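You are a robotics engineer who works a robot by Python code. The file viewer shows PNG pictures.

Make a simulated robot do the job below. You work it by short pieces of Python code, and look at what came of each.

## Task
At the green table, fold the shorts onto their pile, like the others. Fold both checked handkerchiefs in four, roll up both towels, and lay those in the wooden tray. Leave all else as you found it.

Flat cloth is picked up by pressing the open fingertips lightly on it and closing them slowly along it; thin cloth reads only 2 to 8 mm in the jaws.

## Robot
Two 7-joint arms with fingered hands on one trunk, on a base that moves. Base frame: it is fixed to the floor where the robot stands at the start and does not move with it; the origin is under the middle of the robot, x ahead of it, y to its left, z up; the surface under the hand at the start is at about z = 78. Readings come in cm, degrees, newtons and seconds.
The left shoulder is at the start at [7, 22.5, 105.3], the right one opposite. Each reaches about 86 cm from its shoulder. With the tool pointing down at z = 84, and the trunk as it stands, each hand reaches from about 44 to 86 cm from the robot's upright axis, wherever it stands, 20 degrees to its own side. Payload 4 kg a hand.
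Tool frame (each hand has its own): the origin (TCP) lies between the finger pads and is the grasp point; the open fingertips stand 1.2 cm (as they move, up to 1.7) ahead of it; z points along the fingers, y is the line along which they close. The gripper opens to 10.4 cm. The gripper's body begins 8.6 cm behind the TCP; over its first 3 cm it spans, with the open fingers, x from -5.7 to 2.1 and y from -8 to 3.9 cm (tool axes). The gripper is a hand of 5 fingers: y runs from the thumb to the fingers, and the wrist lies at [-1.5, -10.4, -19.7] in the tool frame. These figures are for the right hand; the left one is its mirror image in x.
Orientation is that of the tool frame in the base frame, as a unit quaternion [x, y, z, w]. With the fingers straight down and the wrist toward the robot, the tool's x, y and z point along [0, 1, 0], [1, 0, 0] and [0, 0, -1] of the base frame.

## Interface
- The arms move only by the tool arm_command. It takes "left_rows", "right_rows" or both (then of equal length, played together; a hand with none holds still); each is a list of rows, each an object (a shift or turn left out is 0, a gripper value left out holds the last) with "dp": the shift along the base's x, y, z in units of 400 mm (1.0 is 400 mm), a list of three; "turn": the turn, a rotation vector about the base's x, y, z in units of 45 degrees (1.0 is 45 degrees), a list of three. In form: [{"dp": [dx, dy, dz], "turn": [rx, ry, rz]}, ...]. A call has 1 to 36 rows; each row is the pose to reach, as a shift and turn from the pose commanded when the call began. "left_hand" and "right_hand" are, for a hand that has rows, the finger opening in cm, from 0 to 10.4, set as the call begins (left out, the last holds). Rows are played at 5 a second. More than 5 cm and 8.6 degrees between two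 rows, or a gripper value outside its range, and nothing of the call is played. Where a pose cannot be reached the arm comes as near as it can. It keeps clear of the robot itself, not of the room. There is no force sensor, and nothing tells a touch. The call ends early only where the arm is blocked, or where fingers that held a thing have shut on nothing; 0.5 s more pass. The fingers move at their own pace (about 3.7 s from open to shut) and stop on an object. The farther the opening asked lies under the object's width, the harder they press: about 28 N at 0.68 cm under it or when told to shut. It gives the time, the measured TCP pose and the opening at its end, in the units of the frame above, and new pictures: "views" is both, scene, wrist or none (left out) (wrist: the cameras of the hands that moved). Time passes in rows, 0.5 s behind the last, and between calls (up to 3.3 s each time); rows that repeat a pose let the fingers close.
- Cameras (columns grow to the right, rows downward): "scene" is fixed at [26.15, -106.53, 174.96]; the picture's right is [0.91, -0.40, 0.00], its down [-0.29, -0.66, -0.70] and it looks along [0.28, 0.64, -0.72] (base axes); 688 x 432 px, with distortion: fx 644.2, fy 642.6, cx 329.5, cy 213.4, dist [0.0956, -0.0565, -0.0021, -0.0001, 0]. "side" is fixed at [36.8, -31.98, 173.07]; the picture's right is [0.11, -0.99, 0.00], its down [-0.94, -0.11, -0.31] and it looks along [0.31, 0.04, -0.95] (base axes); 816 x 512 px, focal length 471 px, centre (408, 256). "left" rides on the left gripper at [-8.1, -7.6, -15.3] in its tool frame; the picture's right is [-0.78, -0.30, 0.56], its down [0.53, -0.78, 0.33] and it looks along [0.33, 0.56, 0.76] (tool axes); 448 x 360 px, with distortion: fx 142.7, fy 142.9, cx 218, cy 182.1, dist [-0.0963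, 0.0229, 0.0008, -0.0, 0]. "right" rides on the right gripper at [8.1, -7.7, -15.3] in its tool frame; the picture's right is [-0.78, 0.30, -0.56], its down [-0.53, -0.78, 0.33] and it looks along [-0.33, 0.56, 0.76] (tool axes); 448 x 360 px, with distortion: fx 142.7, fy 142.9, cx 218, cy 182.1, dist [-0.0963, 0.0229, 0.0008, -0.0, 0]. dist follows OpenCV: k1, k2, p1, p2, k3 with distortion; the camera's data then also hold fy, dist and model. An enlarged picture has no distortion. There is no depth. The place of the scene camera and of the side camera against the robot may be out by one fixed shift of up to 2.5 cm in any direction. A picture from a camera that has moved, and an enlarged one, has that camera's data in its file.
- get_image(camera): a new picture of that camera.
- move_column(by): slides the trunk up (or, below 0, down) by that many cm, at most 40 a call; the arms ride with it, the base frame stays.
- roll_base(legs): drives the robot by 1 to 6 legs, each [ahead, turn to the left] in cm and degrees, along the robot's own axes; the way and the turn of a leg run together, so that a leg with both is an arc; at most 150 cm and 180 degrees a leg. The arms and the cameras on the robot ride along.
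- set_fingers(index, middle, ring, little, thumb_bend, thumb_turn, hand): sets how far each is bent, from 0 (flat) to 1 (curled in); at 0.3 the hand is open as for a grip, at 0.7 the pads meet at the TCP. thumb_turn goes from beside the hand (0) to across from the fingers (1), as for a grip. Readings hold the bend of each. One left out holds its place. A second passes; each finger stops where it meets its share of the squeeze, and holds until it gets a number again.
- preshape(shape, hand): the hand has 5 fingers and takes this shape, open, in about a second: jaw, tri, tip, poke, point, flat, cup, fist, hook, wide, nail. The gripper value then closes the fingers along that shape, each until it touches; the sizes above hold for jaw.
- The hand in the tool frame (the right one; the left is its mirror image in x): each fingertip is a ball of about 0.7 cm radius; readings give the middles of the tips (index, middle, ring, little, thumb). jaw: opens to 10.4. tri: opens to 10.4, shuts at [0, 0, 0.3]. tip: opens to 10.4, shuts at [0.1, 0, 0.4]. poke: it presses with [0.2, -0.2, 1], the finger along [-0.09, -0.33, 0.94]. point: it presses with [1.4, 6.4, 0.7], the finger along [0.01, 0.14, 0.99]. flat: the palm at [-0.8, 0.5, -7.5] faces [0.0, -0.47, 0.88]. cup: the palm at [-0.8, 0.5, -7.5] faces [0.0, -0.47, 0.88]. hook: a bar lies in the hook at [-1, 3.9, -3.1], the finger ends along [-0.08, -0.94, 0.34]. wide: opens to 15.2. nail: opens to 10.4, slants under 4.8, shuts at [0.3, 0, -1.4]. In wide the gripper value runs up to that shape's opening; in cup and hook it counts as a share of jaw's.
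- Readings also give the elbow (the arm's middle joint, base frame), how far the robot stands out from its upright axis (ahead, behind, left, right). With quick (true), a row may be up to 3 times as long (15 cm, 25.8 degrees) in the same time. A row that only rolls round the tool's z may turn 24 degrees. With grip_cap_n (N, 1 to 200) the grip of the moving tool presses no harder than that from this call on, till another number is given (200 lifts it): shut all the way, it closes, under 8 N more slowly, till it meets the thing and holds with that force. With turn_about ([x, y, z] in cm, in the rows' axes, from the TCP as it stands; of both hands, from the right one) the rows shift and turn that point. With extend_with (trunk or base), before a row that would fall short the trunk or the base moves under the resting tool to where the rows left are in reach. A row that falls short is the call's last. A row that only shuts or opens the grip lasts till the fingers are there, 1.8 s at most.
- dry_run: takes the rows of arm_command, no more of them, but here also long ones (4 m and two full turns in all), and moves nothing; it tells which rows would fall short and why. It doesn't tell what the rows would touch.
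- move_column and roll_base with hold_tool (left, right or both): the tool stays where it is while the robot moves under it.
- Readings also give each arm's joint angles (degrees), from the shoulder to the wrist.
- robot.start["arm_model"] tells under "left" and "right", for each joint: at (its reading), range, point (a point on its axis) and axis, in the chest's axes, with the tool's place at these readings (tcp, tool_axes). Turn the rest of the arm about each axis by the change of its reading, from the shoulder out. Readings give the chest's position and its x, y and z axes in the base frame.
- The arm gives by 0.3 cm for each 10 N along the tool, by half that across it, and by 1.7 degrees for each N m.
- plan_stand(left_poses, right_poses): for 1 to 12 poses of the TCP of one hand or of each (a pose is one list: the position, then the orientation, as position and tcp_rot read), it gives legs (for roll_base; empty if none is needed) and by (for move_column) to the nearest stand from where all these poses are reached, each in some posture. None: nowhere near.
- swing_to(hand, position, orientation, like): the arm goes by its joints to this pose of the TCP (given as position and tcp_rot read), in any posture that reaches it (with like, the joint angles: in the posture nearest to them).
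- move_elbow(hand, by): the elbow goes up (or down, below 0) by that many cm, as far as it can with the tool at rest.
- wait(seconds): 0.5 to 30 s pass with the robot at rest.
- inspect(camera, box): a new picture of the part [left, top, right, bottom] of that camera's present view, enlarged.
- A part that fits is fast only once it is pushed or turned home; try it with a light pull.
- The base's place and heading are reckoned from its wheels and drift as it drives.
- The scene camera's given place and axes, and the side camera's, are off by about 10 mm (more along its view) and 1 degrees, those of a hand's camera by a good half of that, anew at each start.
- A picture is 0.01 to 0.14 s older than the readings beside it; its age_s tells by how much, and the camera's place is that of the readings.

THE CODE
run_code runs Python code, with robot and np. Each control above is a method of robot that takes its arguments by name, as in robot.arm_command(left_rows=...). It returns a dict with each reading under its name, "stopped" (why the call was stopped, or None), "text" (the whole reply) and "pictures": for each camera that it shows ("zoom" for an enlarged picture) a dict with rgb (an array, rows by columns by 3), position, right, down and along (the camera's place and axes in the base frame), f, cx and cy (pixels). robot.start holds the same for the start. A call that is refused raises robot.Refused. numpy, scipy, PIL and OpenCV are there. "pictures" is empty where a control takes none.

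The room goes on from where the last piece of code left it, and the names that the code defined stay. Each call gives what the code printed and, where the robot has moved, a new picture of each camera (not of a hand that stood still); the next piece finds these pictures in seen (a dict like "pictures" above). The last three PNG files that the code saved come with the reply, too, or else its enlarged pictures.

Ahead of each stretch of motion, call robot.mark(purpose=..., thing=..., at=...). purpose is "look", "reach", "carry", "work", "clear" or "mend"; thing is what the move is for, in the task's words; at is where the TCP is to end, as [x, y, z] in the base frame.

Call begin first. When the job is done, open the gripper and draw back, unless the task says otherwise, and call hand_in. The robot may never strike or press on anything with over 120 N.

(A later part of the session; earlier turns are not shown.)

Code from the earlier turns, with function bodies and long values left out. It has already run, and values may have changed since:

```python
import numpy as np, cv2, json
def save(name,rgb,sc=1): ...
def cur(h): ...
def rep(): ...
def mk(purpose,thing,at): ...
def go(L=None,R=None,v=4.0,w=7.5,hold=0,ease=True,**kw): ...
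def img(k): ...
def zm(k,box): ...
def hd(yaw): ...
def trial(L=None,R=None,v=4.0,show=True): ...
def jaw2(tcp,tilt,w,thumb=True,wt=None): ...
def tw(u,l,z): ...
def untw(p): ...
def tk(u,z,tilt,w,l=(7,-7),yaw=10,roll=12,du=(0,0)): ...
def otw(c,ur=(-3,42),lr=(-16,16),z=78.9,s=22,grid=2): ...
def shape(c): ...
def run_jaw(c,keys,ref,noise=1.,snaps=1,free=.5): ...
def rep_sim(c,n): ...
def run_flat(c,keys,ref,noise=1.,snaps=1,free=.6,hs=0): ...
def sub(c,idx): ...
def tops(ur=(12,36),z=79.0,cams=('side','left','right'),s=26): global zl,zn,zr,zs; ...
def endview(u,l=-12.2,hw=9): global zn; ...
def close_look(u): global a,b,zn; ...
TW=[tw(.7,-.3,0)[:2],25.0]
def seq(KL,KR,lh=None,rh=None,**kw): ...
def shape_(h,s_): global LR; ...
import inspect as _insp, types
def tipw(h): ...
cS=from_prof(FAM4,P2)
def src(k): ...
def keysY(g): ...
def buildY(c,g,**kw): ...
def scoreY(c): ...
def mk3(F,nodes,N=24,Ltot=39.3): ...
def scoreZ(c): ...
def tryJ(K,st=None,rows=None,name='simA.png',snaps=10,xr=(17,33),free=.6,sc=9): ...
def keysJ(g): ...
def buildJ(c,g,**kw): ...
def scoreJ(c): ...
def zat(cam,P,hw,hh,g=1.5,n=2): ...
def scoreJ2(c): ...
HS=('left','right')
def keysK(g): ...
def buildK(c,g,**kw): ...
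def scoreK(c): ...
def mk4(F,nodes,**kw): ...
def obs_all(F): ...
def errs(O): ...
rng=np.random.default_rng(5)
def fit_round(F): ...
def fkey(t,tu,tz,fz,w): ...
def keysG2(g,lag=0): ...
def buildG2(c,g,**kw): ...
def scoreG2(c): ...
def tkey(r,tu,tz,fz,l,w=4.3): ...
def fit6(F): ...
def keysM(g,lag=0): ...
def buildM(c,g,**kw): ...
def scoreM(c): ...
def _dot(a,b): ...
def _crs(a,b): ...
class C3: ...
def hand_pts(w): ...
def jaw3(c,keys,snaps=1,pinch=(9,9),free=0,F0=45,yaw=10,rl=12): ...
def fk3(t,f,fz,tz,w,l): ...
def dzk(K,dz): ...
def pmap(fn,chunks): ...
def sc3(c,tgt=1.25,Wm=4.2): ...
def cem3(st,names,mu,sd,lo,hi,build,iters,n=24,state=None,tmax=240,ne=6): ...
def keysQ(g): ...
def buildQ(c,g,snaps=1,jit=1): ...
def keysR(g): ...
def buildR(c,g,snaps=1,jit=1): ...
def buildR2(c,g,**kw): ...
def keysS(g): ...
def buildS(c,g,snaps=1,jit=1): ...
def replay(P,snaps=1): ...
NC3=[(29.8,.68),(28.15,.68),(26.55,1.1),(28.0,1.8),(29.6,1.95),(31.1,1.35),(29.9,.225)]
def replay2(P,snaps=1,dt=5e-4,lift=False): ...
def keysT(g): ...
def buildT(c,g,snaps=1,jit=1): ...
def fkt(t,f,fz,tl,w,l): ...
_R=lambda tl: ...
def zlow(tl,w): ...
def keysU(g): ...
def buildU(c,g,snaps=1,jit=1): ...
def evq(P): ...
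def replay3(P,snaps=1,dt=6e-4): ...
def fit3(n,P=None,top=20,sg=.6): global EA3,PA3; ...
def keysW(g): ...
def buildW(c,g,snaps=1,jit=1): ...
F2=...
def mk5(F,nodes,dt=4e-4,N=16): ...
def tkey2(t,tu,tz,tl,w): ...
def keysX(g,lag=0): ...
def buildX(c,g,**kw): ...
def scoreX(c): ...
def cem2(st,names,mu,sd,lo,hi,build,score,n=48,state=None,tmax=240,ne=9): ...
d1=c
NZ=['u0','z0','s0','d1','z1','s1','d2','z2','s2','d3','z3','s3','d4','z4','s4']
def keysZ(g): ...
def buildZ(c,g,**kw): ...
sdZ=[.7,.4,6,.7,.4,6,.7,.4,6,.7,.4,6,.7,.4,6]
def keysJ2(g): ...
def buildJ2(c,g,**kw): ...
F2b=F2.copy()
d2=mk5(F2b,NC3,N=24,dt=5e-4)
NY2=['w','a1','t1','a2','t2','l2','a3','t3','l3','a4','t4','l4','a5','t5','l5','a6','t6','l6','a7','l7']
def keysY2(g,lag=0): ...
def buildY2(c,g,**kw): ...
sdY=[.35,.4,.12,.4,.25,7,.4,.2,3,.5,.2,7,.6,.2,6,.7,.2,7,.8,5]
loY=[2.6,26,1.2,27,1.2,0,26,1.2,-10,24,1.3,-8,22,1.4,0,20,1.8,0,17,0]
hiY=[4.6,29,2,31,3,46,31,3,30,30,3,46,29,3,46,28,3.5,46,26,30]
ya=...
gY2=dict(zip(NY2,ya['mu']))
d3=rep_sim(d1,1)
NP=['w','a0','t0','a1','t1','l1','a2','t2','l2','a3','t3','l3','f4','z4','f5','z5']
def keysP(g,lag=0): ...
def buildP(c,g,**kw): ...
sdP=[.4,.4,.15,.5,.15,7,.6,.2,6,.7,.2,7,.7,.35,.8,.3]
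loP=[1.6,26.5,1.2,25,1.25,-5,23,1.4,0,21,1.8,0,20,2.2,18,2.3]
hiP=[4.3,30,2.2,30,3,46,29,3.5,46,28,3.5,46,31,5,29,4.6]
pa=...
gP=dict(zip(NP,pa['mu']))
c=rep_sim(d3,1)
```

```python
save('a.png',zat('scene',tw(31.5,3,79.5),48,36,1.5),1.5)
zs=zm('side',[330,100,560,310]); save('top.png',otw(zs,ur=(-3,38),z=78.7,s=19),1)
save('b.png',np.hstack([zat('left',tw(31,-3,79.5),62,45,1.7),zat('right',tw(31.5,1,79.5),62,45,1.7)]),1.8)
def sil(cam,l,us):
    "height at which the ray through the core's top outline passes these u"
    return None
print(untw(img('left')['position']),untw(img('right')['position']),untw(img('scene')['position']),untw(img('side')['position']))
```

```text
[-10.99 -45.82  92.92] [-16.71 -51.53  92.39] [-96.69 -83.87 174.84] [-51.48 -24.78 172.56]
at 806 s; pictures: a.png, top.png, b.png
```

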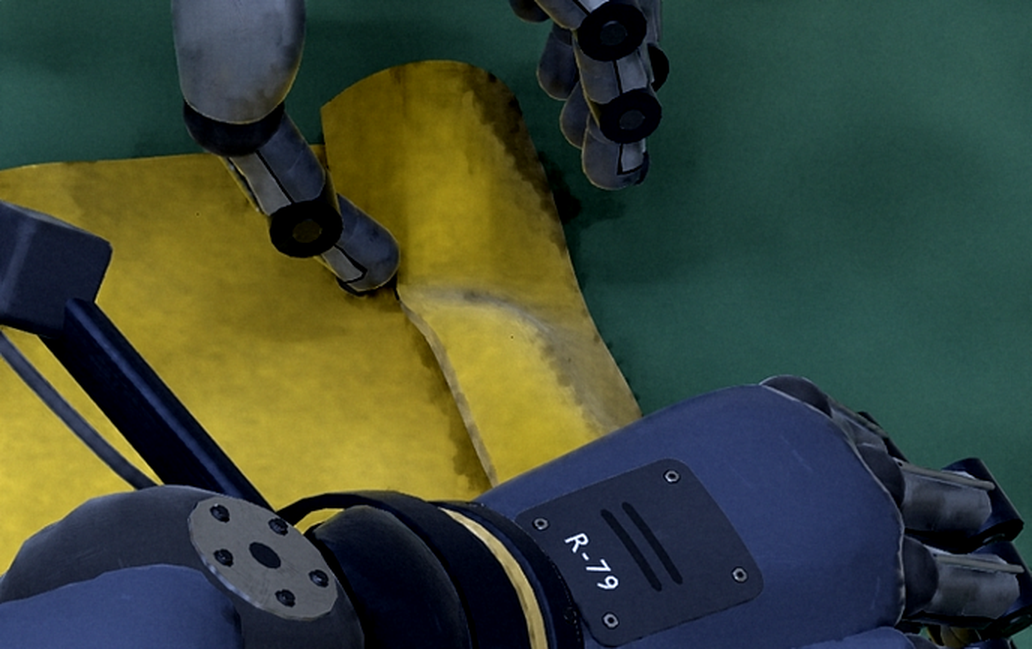

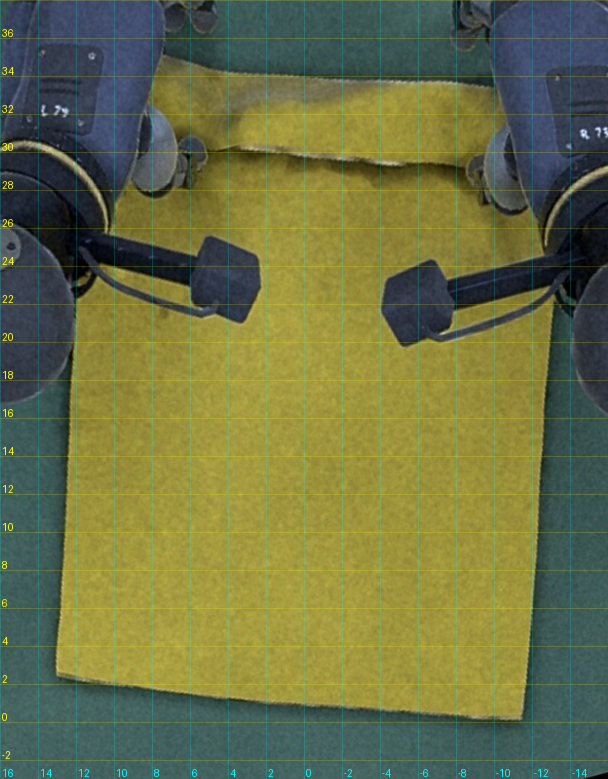

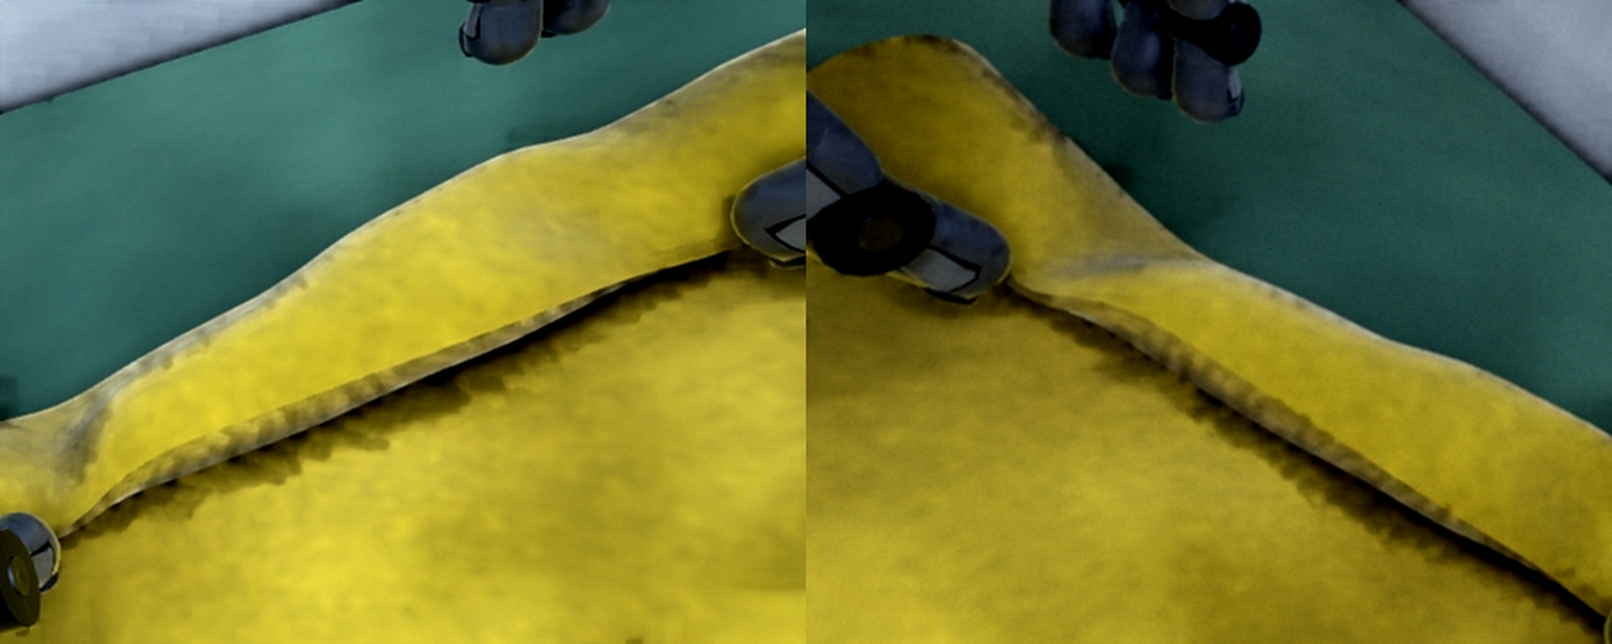

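```python
F2c=np.array([[2.2,.8,.9,.34,.4,1,9],[1.8,.9,1.0,.4,.4,1,9],[2.15,.7,1.1,.5,.35,1,9],[2.05,.95,1.2,.46,.45,1,9],[1.85,.75,1.15,.55,.35,1,9],[2.3,1.0,.8,.45,.4,1,9],[1.9,.8,1.0,.24,.4,0,.7],[1.7,1.0,1.3,.3,.4,1,1.4],[2.2,.85,.8,.7,.45,1,9],[2.0,.65,1.4,.45,.35,1,1.2],[2.5,.9,.9,.45,.4,1,.8],[1.9,1.1,1.0,.3,.5,1,9]])
d4=mk5(F2c,NC3,N=24,dt=5e-4); aa=np.tile([27.7,28.3,28.0],4); run_jaw(d4,[tkey2(0,25.4,1.2,35,4.3),tkey2(.6,27.2,1.2,35,4.3),tkey2(1.0,aa,1.3+(aa-27.2)*.5,35,4.3)],0,noise=0,free=.5); o=np.array(shape(d4)); print(o[[0,2,3,4]].round(1))
d4.x+=(33.45-o[3])[:,None]; d4.log=[]; d4.capold=None; d4.x00=d4.x[:,0].real.copy(); d4.dt=7e-4; d4.ks=.2/d4.dt**2; d4.kc=.06/d4.dt**2
NJ2=['f0','z0','d1','z1','d2','z2','d3','z3','d4','z4','d5','z5']
def keysJ2(g,Ts=1.):
    u=g['f0']; K=[(0,u+.5,g['z0'],2.3,4.3),(.12*Ts,u,g['z0'],2.3,4.3)]
    for i in range(1,6): u=u-g['d%d'%i]; K.append(((.12+.36*i)*Ts,u,g['z%d'%i],2.3,4.3))
    return K
def buildJ2(c,g,Ts=1.,**kw): c.capold=None; run_jaw(c,keysJ2(g,Ts),0,noise=kw.pop('noise',1.),free=0,**kw)
zb=cem2(d4,NJ2,[34.2,.9,1.2,1.3,1.3,2.4,1.7,3.3,2.2,3.3,2.5,2.6],[.3,.15,.5,.3,.5,.4,.6,.35,.7,.35,.7,.4],[33.9,.85,0,.85,0,.9,0,1.2,0,1.8,0,2.1],[35,3,4,4,4,4.5,4,4.8,5,4.6,5,4.6],buildJ2,scoreX,n=56,tmax=110,ne=10)
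gJ=dict(zip(NJ2,zb['mu'])); print(np.round(keysJ2(gJ),2))
for Ts in (1,.4,.25):
    c=rep_sim(d4,5); buildJ2(c,gJ,Ts=Ts); print(Ts,(shape(c)[0].reshape(5,-1)>470).mean(0))
c=rep_sim(d4,1); buildJ2(c,gJ,noise=0,snaps=10); c.run(.5,None,1); c.draw('simB.png',xr=(22,37),h=6,sc=9)
loZ=[32,.85,15,0,.85,15,0,1.0,15,0,1.2,15,0,1.4,15]; hiZ=[39,4,52,5,4,52,5,4.5,52,5,4.6,52,5,4.6,52]
za=cem2(d4,NZ,[35.6,.93,45,2.2,.95,50,2.2,2.4,50,2.7,3.5,48,3.6,3.35,48],np.array(sdZ)*.7,loZ,hiZ,buildZ,scoreX,n=56,tmax=100,ne=10)
c=rep_sim(d4,5); buildZ(c,dict(zip(NZ,za['mu']))); print((shape(c)[0].reshape(5,-1)>470).mean(0)); print(np.round(keysZ(dict(zip(NZ,za['mu']))),2))
```

```text
[[360.6 360.1 361.6 361.2 360.2 362.3 360.2 360.  363.5 360.2 362.4 360.2]
 [ 27.8  28.   28.   27.6  28.2  28.2  27.6  28.1  27.7  27.8  28.5  27.6]
 [ 32.1  32.5  32.4  32.1  32.6  33.3  32.2  32.5  32.2  32.3  33.3  32.2]
 [  2.    1.8   1.9   1.8   1.9   2.    1.7   1.8   2.    1.9   1.9   1.7]]
0.10/0.14/-0.11 0.05/0.16/-0.08 0.13/0.13/-0.04 0.06/0.29/-0.02 0.11/0.17/0.00 0.09/0.27/0.01 0.06/0.26/0.02 0.11/0.17/-0.01 0.15/0.15/0.01 0.16/0.24/0.05 0.17/0.26/0.06 0.22/0.27/0.09 0.25/0.25/0.10 0.07/0.25/0.09 0.15/0.22/0.07 0.30/0.30/0.10 0.15/0.27/0.10 0.23/0.28/0.14 0.27/0.28/0.10 0.20/0.27/0.13 0.24/0.27/0.12 0.28/0.32/0.15 0.14/0.26/0.14 0.17/0.29/0.15 0.32/0.32/0.14 0.28/0.28/0.15 0.15/0.29/0.12 
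{'f0': 34.49, 'z0': 0.91, 'd1': 1.32, 'z1': 1.07, 'd2': 1.28, 'z2': 2.21, 'd3': 2.77, 'z3': 3.22, 'd4': 1.6, 'z4': 3.09, 'd5': 2.29, 'z5': 2.32}
[[ 0.   34.99  0.91  2.3   4.3 ]
 [ 0.12 34.49  0.91  2.3   4.3 ]
 [ 0.48 33.17  1.07  2.3   4.3 ]
 [ 0.84 31.89  2.21  2.3   4.3 ]
 [ 1.2  29.12  3.22  2.3   4.3 ]
 [ 1.56 27.52  3.09  2.3   4.3 ]
 [ 1.92 25.23  2.32  2.3   4.3 ]]
1 [0.  1.  0.  1.  0.  0.  0.  0.8 0.  0.  0.  1. ]
0.4 [0.  0.6 0.  0.2 0.  0.  0.  1.  0.  0.  0.  1. ]
0.25 [0.  0.8 0.  1.  0.  0.2 0.  1.  0.  0.  0.  0.8]
0.39/0.47/0.03 0.39/0.52/0.06 0.33/0.53/0.11 0.48/0.53/0.20 0.47/0.58/0.21 0.38/0.58/0.26 0.48/0.58/0.33 0.55/0.65/0.37 0.50/0.62/0.36 0.49/0.68/0.41 0.57/0.65/0.44 0.52/0.65/0.39 0.58/0.66/0.45 0.57/0.65/0.45 0.57/0.64/0.49 0.63/0.66/0.46 0.58/0.66/0.48 0.67/0.72/0.50 0.60/0.69/0.49 0.70/0.70/0.52 0.68/0.69/0.50 0.71/0.71/0.51 0.69/0.69/0.50 
{'u0': 35.06, 'z0': 0.89, 's0': 32.01, 'd1': 1.56, 'z1': 0.87, 's1': 50.47, 'd2': 1.87, 'z2': 2.17, 's2': 51.29, 'd3': 3.22, 'z3': 3.64, 's3': 49.99, 'd4': 3.59, 'z4': 3.12, 's4': 46.56}
[0.  0.4 1.  1.  0.  0.8 0.  1.  1.  1.  1.  0.8]
[[ 0.   35.66  1.49 32.01]
 [ 0.15 35.06  0.89 32.01]
 [ 0.6  33.51  0.87 50.47]
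 [ 1.05 31.63  2.17 51.29]
 [ 1.5  28.42  3.64 49.99]
 [ 1.95 24.83  3.12 46.56]]
at 806 s; pictures: simB.png
```

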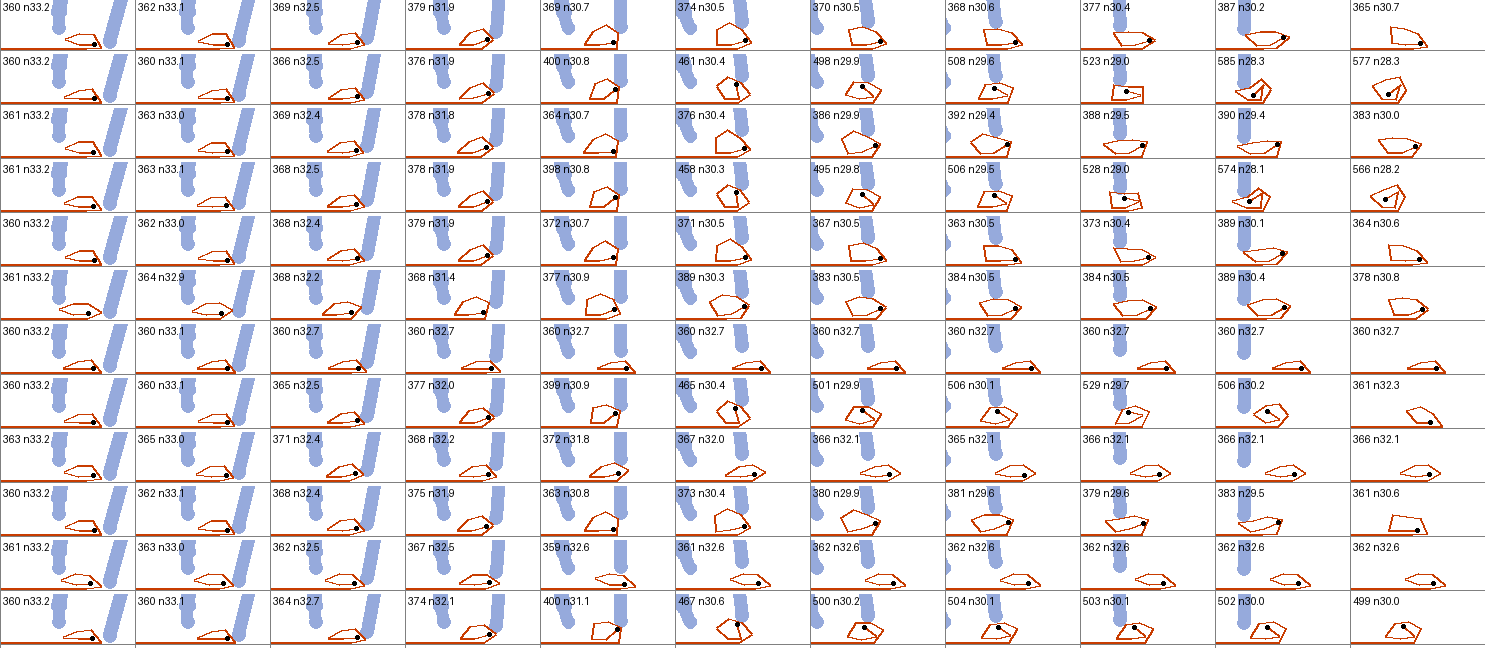

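```python
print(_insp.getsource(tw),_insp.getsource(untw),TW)
old={h:cur(h) for h in HS}; e_old=hd(TW[1])
Pc=tw(31,-1.3,0); TW[1]=25.29; TW[0]=(Pc-31*hd(TW[1]))[:2]; print(TW)
HV=tk(23.3,5.8,-4,4.3,l=(7.0,-7.0))
Lk=[(old['left'][0]-.7*e_old+[0,0,1.2],old['left'][1]),HV[0]]; Rk=[(old['right'][0]-.7*e_old+[0,0,1.2],old['right'][1]),HV[1]]
trial(Lk,Rk,v=[.7,2.5])
mk('reach','roll up the yellow towel',HV[1][0])
go(L=Lk,R=Rk,v=[.7,2.5],margin=2)
shape_('left','flat'); shape_('right','flat')
rep(); print(tipw('left'),tipw('right')); close_look(31); tops(ur=(24,38),z=79.6,cams=('side','left','right'),s=22)
```

```text
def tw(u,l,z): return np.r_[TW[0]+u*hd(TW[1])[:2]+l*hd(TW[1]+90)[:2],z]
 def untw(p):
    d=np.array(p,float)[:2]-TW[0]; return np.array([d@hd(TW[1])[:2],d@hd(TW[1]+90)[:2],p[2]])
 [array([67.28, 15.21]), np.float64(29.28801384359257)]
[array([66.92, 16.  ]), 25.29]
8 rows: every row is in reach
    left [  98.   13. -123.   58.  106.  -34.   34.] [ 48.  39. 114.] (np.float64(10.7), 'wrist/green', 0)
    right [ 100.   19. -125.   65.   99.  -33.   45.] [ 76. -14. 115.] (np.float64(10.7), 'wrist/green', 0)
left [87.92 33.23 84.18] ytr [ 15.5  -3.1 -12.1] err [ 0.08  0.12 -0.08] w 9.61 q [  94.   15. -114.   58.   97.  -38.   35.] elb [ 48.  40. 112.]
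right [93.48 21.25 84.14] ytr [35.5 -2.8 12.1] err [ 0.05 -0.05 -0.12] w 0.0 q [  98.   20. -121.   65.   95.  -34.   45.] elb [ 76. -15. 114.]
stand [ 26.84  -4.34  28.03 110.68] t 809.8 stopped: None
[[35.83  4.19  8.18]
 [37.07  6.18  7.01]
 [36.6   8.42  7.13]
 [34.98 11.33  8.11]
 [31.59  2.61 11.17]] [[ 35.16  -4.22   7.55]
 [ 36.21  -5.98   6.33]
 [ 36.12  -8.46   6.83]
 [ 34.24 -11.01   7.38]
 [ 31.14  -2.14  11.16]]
at 810 s; pictures: scene, right, left, side, a.png, pr.png, top.png
```

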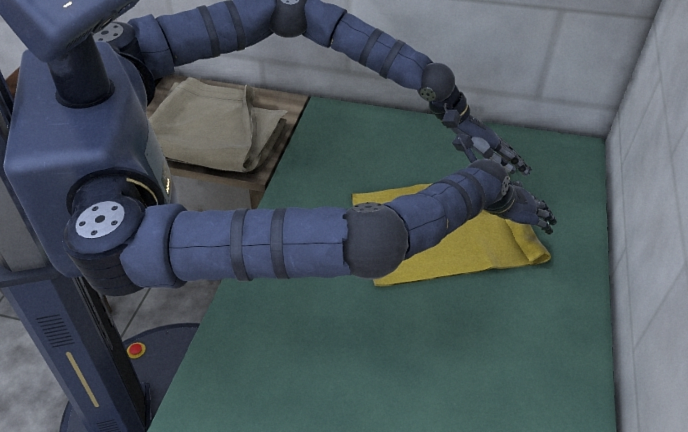

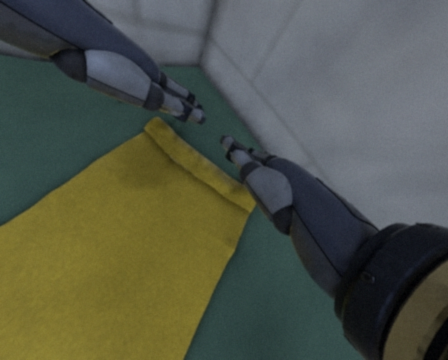

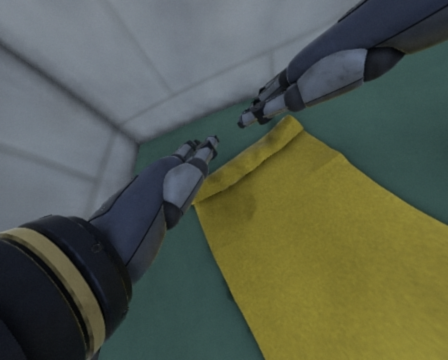

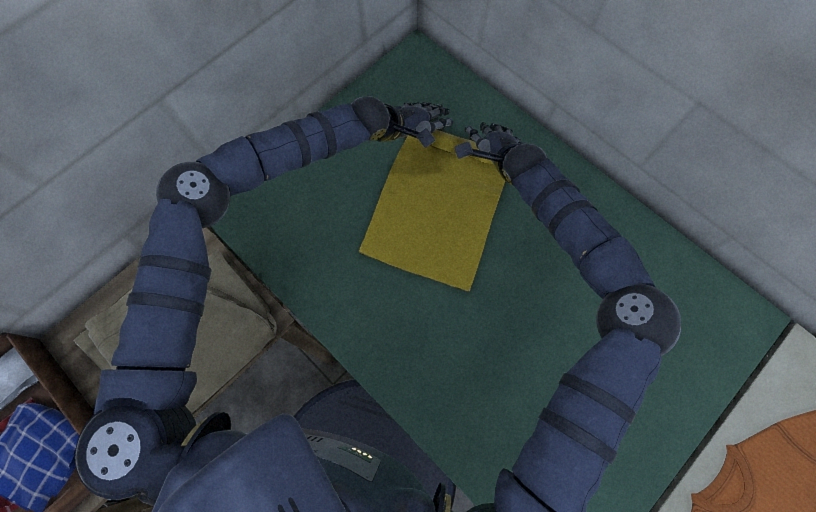

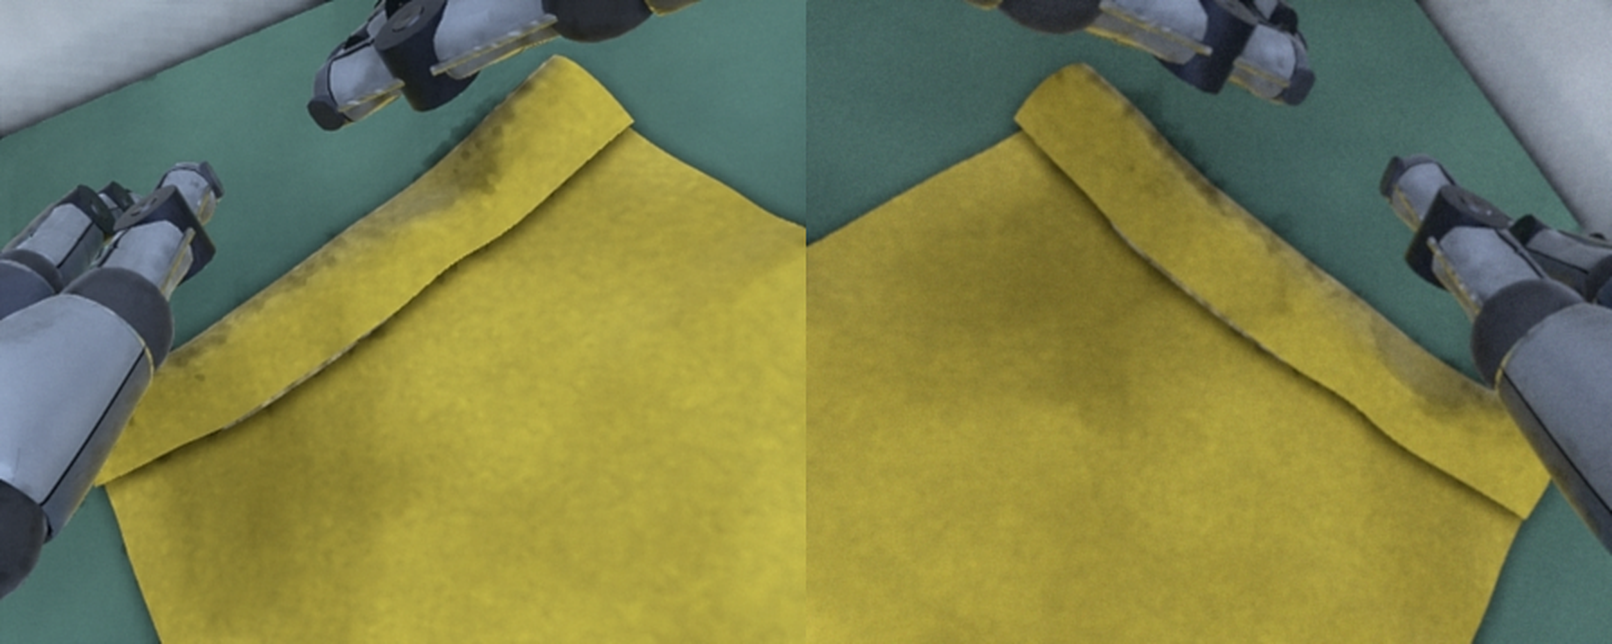

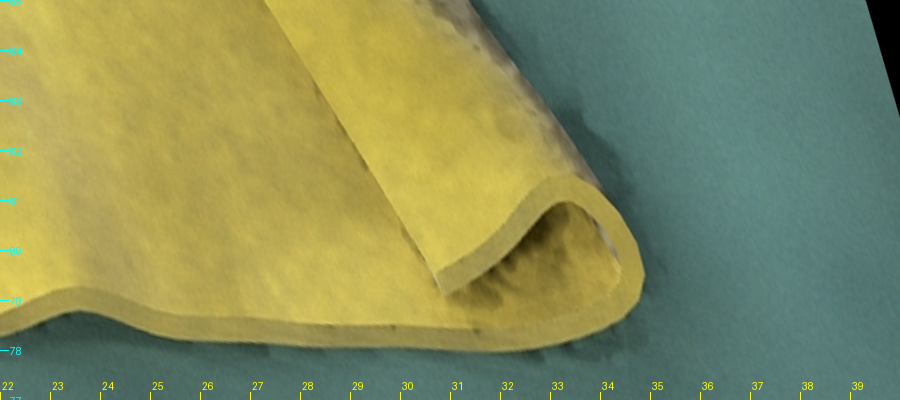

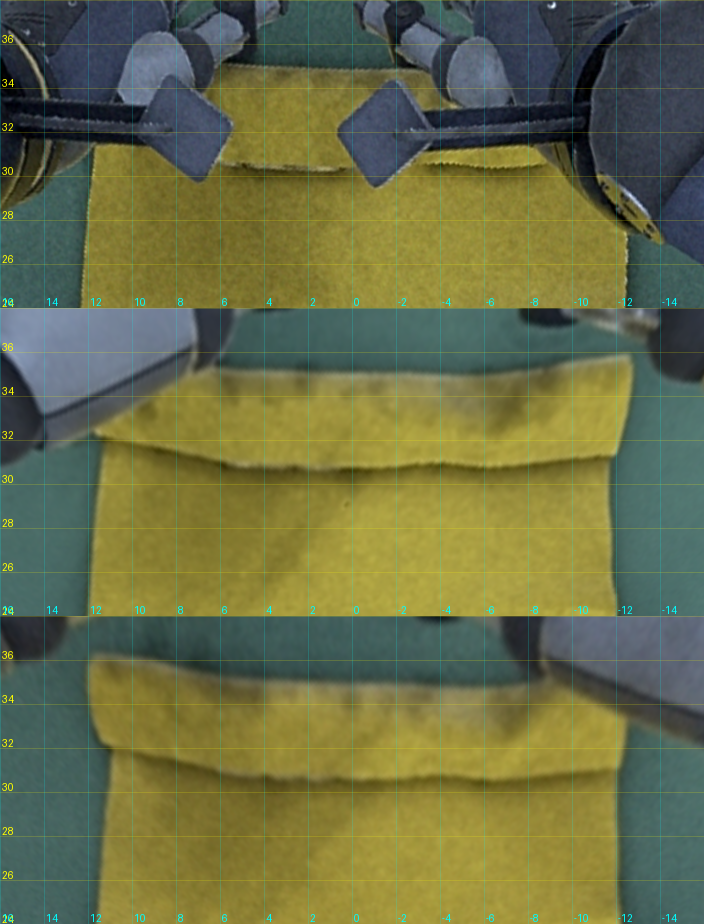

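```python
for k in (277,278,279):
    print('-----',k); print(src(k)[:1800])
import inspect as _insp
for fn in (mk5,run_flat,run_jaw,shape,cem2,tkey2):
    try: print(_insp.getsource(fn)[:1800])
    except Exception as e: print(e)
print(F2c)
close_look(33); endview(33,l=-12.2)
```

```text
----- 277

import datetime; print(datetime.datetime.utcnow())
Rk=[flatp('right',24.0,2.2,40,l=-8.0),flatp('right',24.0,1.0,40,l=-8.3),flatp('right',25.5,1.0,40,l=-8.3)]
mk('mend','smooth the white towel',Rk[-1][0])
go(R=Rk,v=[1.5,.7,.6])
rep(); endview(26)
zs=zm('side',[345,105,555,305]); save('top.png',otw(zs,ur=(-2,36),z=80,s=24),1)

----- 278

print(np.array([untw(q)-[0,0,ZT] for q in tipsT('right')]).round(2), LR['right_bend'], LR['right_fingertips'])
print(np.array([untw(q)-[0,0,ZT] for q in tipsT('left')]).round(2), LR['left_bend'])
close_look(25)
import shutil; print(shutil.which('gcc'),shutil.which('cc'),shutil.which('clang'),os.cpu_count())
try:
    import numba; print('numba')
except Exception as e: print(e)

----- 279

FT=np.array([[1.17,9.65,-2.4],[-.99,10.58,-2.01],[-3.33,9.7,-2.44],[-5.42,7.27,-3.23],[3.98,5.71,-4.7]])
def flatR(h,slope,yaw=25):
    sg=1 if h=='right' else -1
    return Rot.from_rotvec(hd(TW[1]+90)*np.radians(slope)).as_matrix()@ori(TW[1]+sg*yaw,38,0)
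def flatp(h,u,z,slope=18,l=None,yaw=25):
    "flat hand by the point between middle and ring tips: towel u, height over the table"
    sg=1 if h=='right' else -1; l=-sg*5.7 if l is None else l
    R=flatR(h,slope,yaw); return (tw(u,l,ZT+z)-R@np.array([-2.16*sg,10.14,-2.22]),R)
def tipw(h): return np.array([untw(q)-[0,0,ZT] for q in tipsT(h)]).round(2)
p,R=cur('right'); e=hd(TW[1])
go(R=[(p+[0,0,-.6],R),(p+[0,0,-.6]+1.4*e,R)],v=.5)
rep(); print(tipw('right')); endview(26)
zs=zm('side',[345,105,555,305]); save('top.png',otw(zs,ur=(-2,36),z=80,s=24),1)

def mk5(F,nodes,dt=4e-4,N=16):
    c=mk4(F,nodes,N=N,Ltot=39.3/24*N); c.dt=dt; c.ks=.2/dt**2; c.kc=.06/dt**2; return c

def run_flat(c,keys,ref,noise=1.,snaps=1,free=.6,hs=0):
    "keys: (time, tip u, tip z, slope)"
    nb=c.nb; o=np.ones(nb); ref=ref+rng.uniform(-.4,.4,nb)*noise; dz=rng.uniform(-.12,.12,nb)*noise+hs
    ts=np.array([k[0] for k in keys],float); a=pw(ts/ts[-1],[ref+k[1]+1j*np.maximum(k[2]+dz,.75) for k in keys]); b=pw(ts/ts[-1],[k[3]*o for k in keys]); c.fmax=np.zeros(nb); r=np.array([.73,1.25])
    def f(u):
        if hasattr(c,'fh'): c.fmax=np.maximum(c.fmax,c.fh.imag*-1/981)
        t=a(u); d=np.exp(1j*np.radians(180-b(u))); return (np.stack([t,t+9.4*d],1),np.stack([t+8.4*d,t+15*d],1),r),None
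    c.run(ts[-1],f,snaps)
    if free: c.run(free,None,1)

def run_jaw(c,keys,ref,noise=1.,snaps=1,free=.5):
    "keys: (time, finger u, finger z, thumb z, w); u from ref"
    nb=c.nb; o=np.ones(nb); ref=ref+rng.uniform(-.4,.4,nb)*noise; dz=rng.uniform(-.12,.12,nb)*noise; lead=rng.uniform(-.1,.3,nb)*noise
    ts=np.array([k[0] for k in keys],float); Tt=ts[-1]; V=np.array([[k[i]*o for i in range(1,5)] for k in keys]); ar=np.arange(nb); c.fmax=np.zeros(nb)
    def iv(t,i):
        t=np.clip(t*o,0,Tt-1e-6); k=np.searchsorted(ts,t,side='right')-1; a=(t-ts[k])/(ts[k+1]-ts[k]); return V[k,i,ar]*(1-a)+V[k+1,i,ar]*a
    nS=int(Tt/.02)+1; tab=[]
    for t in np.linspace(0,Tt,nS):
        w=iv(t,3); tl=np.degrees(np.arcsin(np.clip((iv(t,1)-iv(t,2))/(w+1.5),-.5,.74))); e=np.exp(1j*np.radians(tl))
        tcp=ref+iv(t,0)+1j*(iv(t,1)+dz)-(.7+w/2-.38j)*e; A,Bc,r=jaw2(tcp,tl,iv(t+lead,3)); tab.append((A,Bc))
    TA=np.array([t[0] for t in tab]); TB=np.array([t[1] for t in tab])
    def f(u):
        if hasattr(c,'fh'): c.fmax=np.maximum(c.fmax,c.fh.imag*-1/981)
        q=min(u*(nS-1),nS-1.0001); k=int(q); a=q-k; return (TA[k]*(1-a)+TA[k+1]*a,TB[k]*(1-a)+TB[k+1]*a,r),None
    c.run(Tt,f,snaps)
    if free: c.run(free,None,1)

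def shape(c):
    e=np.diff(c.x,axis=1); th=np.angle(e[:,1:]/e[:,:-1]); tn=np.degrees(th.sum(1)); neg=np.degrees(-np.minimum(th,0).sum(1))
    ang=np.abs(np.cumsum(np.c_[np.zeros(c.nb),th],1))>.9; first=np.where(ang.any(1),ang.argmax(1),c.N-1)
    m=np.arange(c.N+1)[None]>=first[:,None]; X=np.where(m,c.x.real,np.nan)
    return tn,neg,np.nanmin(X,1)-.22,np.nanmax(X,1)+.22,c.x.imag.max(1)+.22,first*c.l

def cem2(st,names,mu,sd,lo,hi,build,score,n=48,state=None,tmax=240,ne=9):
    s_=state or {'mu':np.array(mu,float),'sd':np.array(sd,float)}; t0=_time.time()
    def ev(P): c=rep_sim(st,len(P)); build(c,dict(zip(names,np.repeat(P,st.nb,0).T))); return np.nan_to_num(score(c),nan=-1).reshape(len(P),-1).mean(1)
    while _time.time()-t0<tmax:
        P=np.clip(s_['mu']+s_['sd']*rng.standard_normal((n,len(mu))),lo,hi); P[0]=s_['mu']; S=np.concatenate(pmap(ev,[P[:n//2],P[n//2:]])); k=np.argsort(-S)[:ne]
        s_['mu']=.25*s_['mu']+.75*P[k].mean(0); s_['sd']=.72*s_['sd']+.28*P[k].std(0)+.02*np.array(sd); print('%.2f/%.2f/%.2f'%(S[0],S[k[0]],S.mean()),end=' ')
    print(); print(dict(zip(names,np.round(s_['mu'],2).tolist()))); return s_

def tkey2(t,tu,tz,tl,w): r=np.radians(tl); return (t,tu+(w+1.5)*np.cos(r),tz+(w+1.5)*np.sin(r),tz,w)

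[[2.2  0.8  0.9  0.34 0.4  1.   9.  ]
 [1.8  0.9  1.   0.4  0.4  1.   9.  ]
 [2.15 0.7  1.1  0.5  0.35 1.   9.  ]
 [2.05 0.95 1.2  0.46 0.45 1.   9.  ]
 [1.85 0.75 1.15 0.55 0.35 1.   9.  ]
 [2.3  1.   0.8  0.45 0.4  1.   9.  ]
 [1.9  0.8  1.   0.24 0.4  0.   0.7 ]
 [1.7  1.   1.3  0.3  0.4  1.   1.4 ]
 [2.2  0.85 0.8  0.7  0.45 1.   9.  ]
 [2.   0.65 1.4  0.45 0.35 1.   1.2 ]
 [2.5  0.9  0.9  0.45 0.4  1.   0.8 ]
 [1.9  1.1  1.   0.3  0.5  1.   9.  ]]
at 810 s; pictures: a.png, pr.png
```

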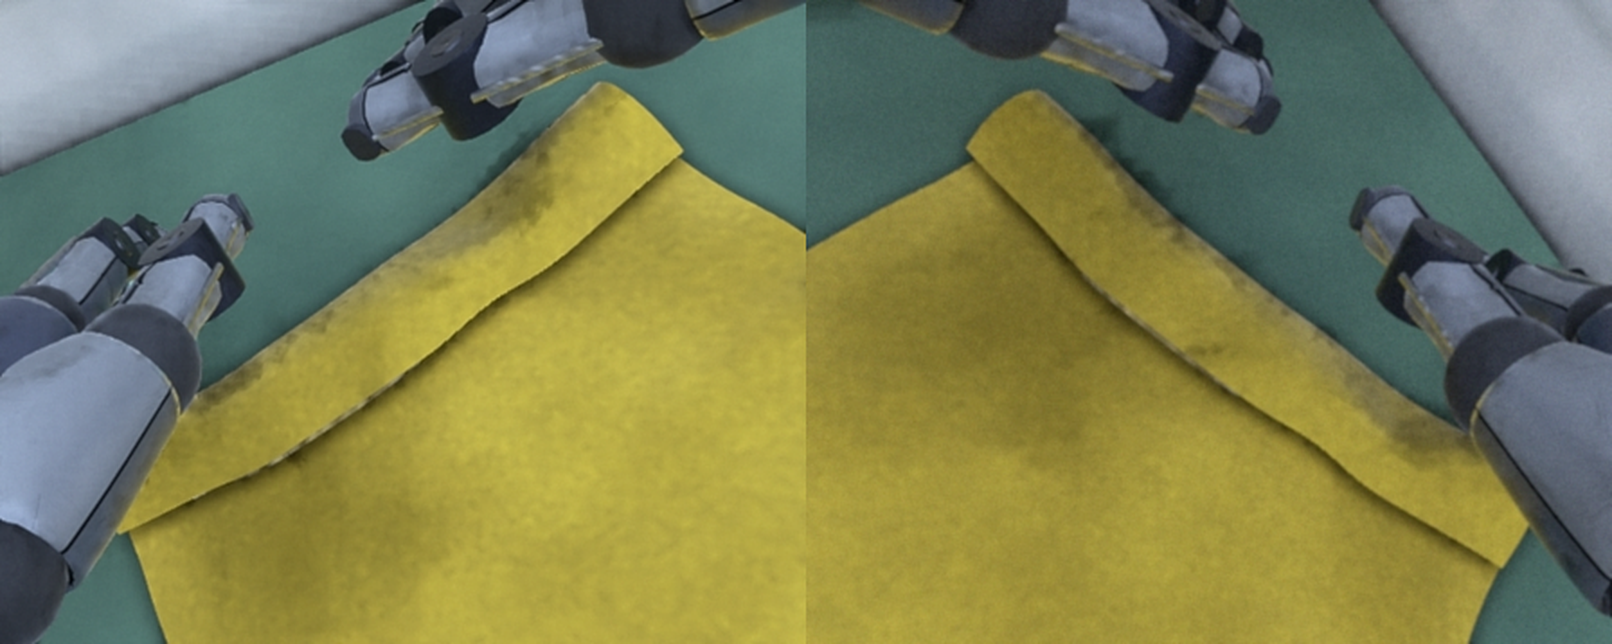

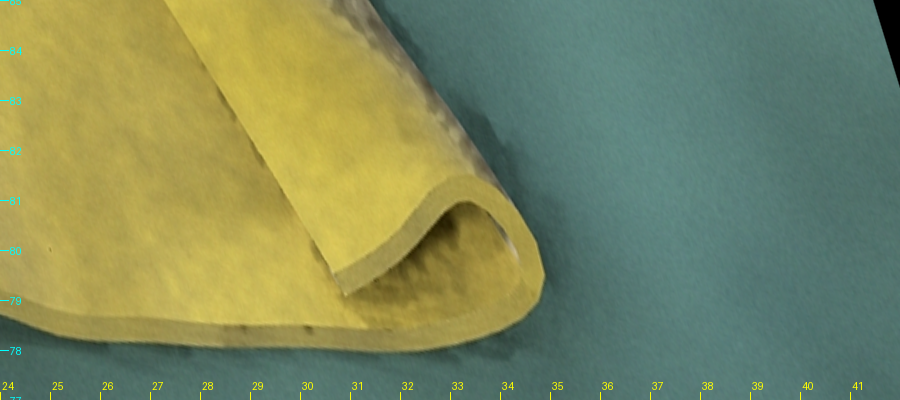

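```python
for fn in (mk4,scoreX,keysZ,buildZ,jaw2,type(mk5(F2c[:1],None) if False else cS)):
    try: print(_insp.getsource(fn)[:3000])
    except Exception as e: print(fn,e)
tops(ur=(26,39),z=79.0,cams=('side','left','right'),s=26)
```

```text
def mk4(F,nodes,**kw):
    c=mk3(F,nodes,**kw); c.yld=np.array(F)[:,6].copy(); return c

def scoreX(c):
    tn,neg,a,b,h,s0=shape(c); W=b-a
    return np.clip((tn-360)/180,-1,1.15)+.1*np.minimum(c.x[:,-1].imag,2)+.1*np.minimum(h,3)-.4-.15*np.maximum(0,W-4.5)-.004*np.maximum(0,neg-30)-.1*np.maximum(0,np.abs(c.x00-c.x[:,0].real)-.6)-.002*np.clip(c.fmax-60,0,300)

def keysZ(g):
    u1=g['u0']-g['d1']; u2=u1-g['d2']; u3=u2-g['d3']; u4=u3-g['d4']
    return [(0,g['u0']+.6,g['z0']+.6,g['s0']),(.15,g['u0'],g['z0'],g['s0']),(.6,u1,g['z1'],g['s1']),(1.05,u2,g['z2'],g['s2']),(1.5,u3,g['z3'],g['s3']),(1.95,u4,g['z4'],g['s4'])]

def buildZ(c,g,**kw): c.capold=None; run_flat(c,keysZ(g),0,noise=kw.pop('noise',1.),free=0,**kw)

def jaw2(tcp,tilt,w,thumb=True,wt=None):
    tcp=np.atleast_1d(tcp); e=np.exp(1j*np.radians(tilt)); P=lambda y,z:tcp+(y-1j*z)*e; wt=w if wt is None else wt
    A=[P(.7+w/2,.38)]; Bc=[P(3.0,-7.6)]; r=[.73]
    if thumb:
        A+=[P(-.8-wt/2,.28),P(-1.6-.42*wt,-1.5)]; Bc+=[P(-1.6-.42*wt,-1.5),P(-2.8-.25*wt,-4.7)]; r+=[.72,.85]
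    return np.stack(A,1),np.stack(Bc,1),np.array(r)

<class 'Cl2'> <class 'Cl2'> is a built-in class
at 810 s; pictures: top.png
```

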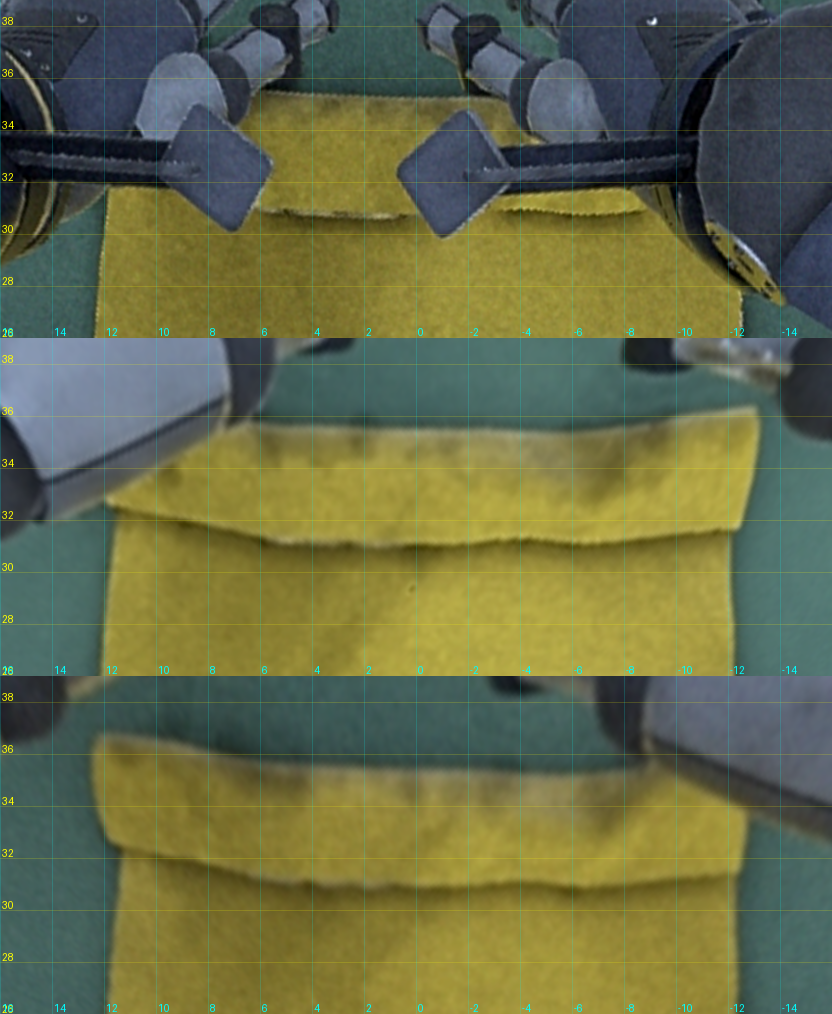

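```python
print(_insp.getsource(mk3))
for n in ('side','left','right'):
    p=img(n); print(n,np.round(untw(np.array(p['position'])),1))
import re
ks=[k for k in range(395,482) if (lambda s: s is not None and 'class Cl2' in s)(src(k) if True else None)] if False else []
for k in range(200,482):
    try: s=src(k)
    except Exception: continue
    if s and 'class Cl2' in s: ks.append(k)
print(ks); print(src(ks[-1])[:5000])
```

```text
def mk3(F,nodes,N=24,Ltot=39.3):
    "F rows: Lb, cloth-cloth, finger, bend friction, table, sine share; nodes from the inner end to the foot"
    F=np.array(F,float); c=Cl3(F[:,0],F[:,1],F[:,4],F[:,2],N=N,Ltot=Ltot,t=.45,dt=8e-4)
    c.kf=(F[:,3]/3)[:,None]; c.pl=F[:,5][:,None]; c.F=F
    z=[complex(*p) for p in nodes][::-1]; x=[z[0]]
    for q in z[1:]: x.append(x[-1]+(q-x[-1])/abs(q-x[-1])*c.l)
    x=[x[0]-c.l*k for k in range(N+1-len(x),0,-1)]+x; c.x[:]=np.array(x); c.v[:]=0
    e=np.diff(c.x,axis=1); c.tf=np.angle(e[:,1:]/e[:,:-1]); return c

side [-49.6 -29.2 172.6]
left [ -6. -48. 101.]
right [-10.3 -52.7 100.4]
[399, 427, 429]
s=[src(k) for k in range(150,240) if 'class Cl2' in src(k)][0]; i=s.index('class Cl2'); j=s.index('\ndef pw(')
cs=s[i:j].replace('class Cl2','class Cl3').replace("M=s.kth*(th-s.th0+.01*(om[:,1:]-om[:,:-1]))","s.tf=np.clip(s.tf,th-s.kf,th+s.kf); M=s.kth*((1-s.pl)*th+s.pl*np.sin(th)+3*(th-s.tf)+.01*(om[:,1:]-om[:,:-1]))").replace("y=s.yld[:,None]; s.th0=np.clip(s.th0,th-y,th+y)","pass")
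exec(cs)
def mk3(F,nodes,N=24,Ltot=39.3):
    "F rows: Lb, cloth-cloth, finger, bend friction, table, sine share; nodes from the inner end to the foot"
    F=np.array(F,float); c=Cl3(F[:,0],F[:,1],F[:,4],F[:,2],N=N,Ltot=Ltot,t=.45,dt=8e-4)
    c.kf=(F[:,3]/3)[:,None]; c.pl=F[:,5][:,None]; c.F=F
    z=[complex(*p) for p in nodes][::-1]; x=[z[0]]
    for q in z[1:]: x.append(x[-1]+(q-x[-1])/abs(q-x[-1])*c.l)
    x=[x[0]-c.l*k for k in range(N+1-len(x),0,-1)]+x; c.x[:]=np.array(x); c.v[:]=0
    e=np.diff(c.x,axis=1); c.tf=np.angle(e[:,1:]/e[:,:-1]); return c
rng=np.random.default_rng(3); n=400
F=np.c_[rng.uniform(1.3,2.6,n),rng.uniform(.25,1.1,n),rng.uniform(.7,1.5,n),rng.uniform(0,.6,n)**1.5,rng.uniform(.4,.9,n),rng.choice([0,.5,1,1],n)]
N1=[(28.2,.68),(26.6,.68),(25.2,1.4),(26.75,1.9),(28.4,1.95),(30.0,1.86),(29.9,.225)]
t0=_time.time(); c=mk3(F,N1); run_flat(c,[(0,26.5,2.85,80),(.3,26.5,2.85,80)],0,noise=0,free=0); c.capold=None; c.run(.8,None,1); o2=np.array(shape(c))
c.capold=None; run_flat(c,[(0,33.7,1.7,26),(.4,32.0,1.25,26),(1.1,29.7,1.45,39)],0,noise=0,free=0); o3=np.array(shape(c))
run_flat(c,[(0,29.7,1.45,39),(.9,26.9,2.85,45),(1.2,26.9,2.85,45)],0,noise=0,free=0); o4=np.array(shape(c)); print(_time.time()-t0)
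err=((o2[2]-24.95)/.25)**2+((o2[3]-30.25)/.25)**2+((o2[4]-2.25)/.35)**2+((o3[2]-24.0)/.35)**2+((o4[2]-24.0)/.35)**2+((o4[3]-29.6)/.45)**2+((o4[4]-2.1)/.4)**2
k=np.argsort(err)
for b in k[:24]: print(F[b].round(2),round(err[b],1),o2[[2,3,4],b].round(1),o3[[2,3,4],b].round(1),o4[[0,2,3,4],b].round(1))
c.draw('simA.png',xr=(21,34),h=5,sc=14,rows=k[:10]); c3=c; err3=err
at 810 s; pictures: none, as the robot has not moved
```

```python
NA=[[(30.9,.75),(32.15,1.8),(33.4,2.9),(34.9,2.3),(35.0,.7),(33.4,.225)],
    [(30.9,.72),(32.1,1.8),(33.3,2.9),(34.8,2.4),(34.75,.75),(33.2,.225)],
    [(31.1,1.2),(32.5,2.1),(33.7,3.3),(35.0,2.3),(35.0,.7),(33.4,.225)]]
def mkA(F,nodes):
    c=mk5(F,nodes,N=14); c.run(.8,None,1); c.log=[]; c.x00=c.x[:,0].real.copy(); return c
for nd in NA:
    c=mkA(F2c,nd); print(np.round(np.array(shape(c))[[0,2,3,4]],1)); print(c.x[:,-1].imag.round(1))
c=mk5(F2c,NA[0],N=14); c.run(.01,None,1); c.run(.8,None,1); c.draw('simA.png',xr=(27,38),h=5,sc=14)
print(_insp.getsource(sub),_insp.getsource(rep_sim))
```

```text
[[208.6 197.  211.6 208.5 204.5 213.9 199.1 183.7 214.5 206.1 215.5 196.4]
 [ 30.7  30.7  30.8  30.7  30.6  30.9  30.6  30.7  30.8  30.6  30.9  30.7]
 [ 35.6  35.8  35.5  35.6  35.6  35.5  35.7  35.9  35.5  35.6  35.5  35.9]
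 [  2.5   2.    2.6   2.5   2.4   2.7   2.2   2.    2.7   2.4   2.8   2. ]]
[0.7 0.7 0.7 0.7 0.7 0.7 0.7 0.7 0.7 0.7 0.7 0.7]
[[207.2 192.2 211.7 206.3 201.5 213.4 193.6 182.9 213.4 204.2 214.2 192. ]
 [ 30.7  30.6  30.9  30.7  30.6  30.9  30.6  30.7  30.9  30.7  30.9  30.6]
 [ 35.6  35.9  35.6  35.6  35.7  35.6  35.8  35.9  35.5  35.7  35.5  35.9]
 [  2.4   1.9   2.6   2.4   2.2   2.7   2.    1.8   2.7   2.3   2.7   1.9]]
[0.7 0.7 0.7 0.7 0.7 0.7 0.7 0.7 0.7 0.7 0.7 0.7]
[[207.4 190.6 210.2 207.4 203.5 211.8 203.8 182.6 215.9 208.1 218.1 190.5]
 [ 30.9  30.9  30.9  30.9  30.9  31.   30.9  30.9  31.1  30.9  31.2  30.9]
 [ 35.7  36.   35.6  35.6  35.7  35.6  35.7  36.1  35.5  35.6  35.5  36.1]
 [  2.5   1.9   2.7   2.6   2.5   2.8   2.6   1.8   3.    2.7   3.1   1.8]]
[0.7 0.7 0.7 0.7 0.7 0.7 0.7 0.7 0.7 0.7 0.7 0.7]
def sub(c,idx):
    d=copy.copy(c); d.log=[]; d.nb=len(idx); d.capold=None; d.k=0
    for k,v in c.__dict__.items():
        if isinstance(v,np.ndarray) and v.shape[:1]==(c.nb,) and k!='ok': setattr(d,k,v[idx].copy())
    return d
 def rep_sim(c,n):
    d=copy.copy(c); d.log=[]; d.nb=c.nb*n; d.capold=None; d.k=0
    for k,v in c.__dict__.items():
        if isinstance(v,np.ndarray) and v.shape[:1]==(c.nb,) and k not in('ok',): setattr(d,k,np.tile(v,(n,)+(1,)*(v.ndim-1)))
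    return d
at 810 s; pictures: simA.png
```

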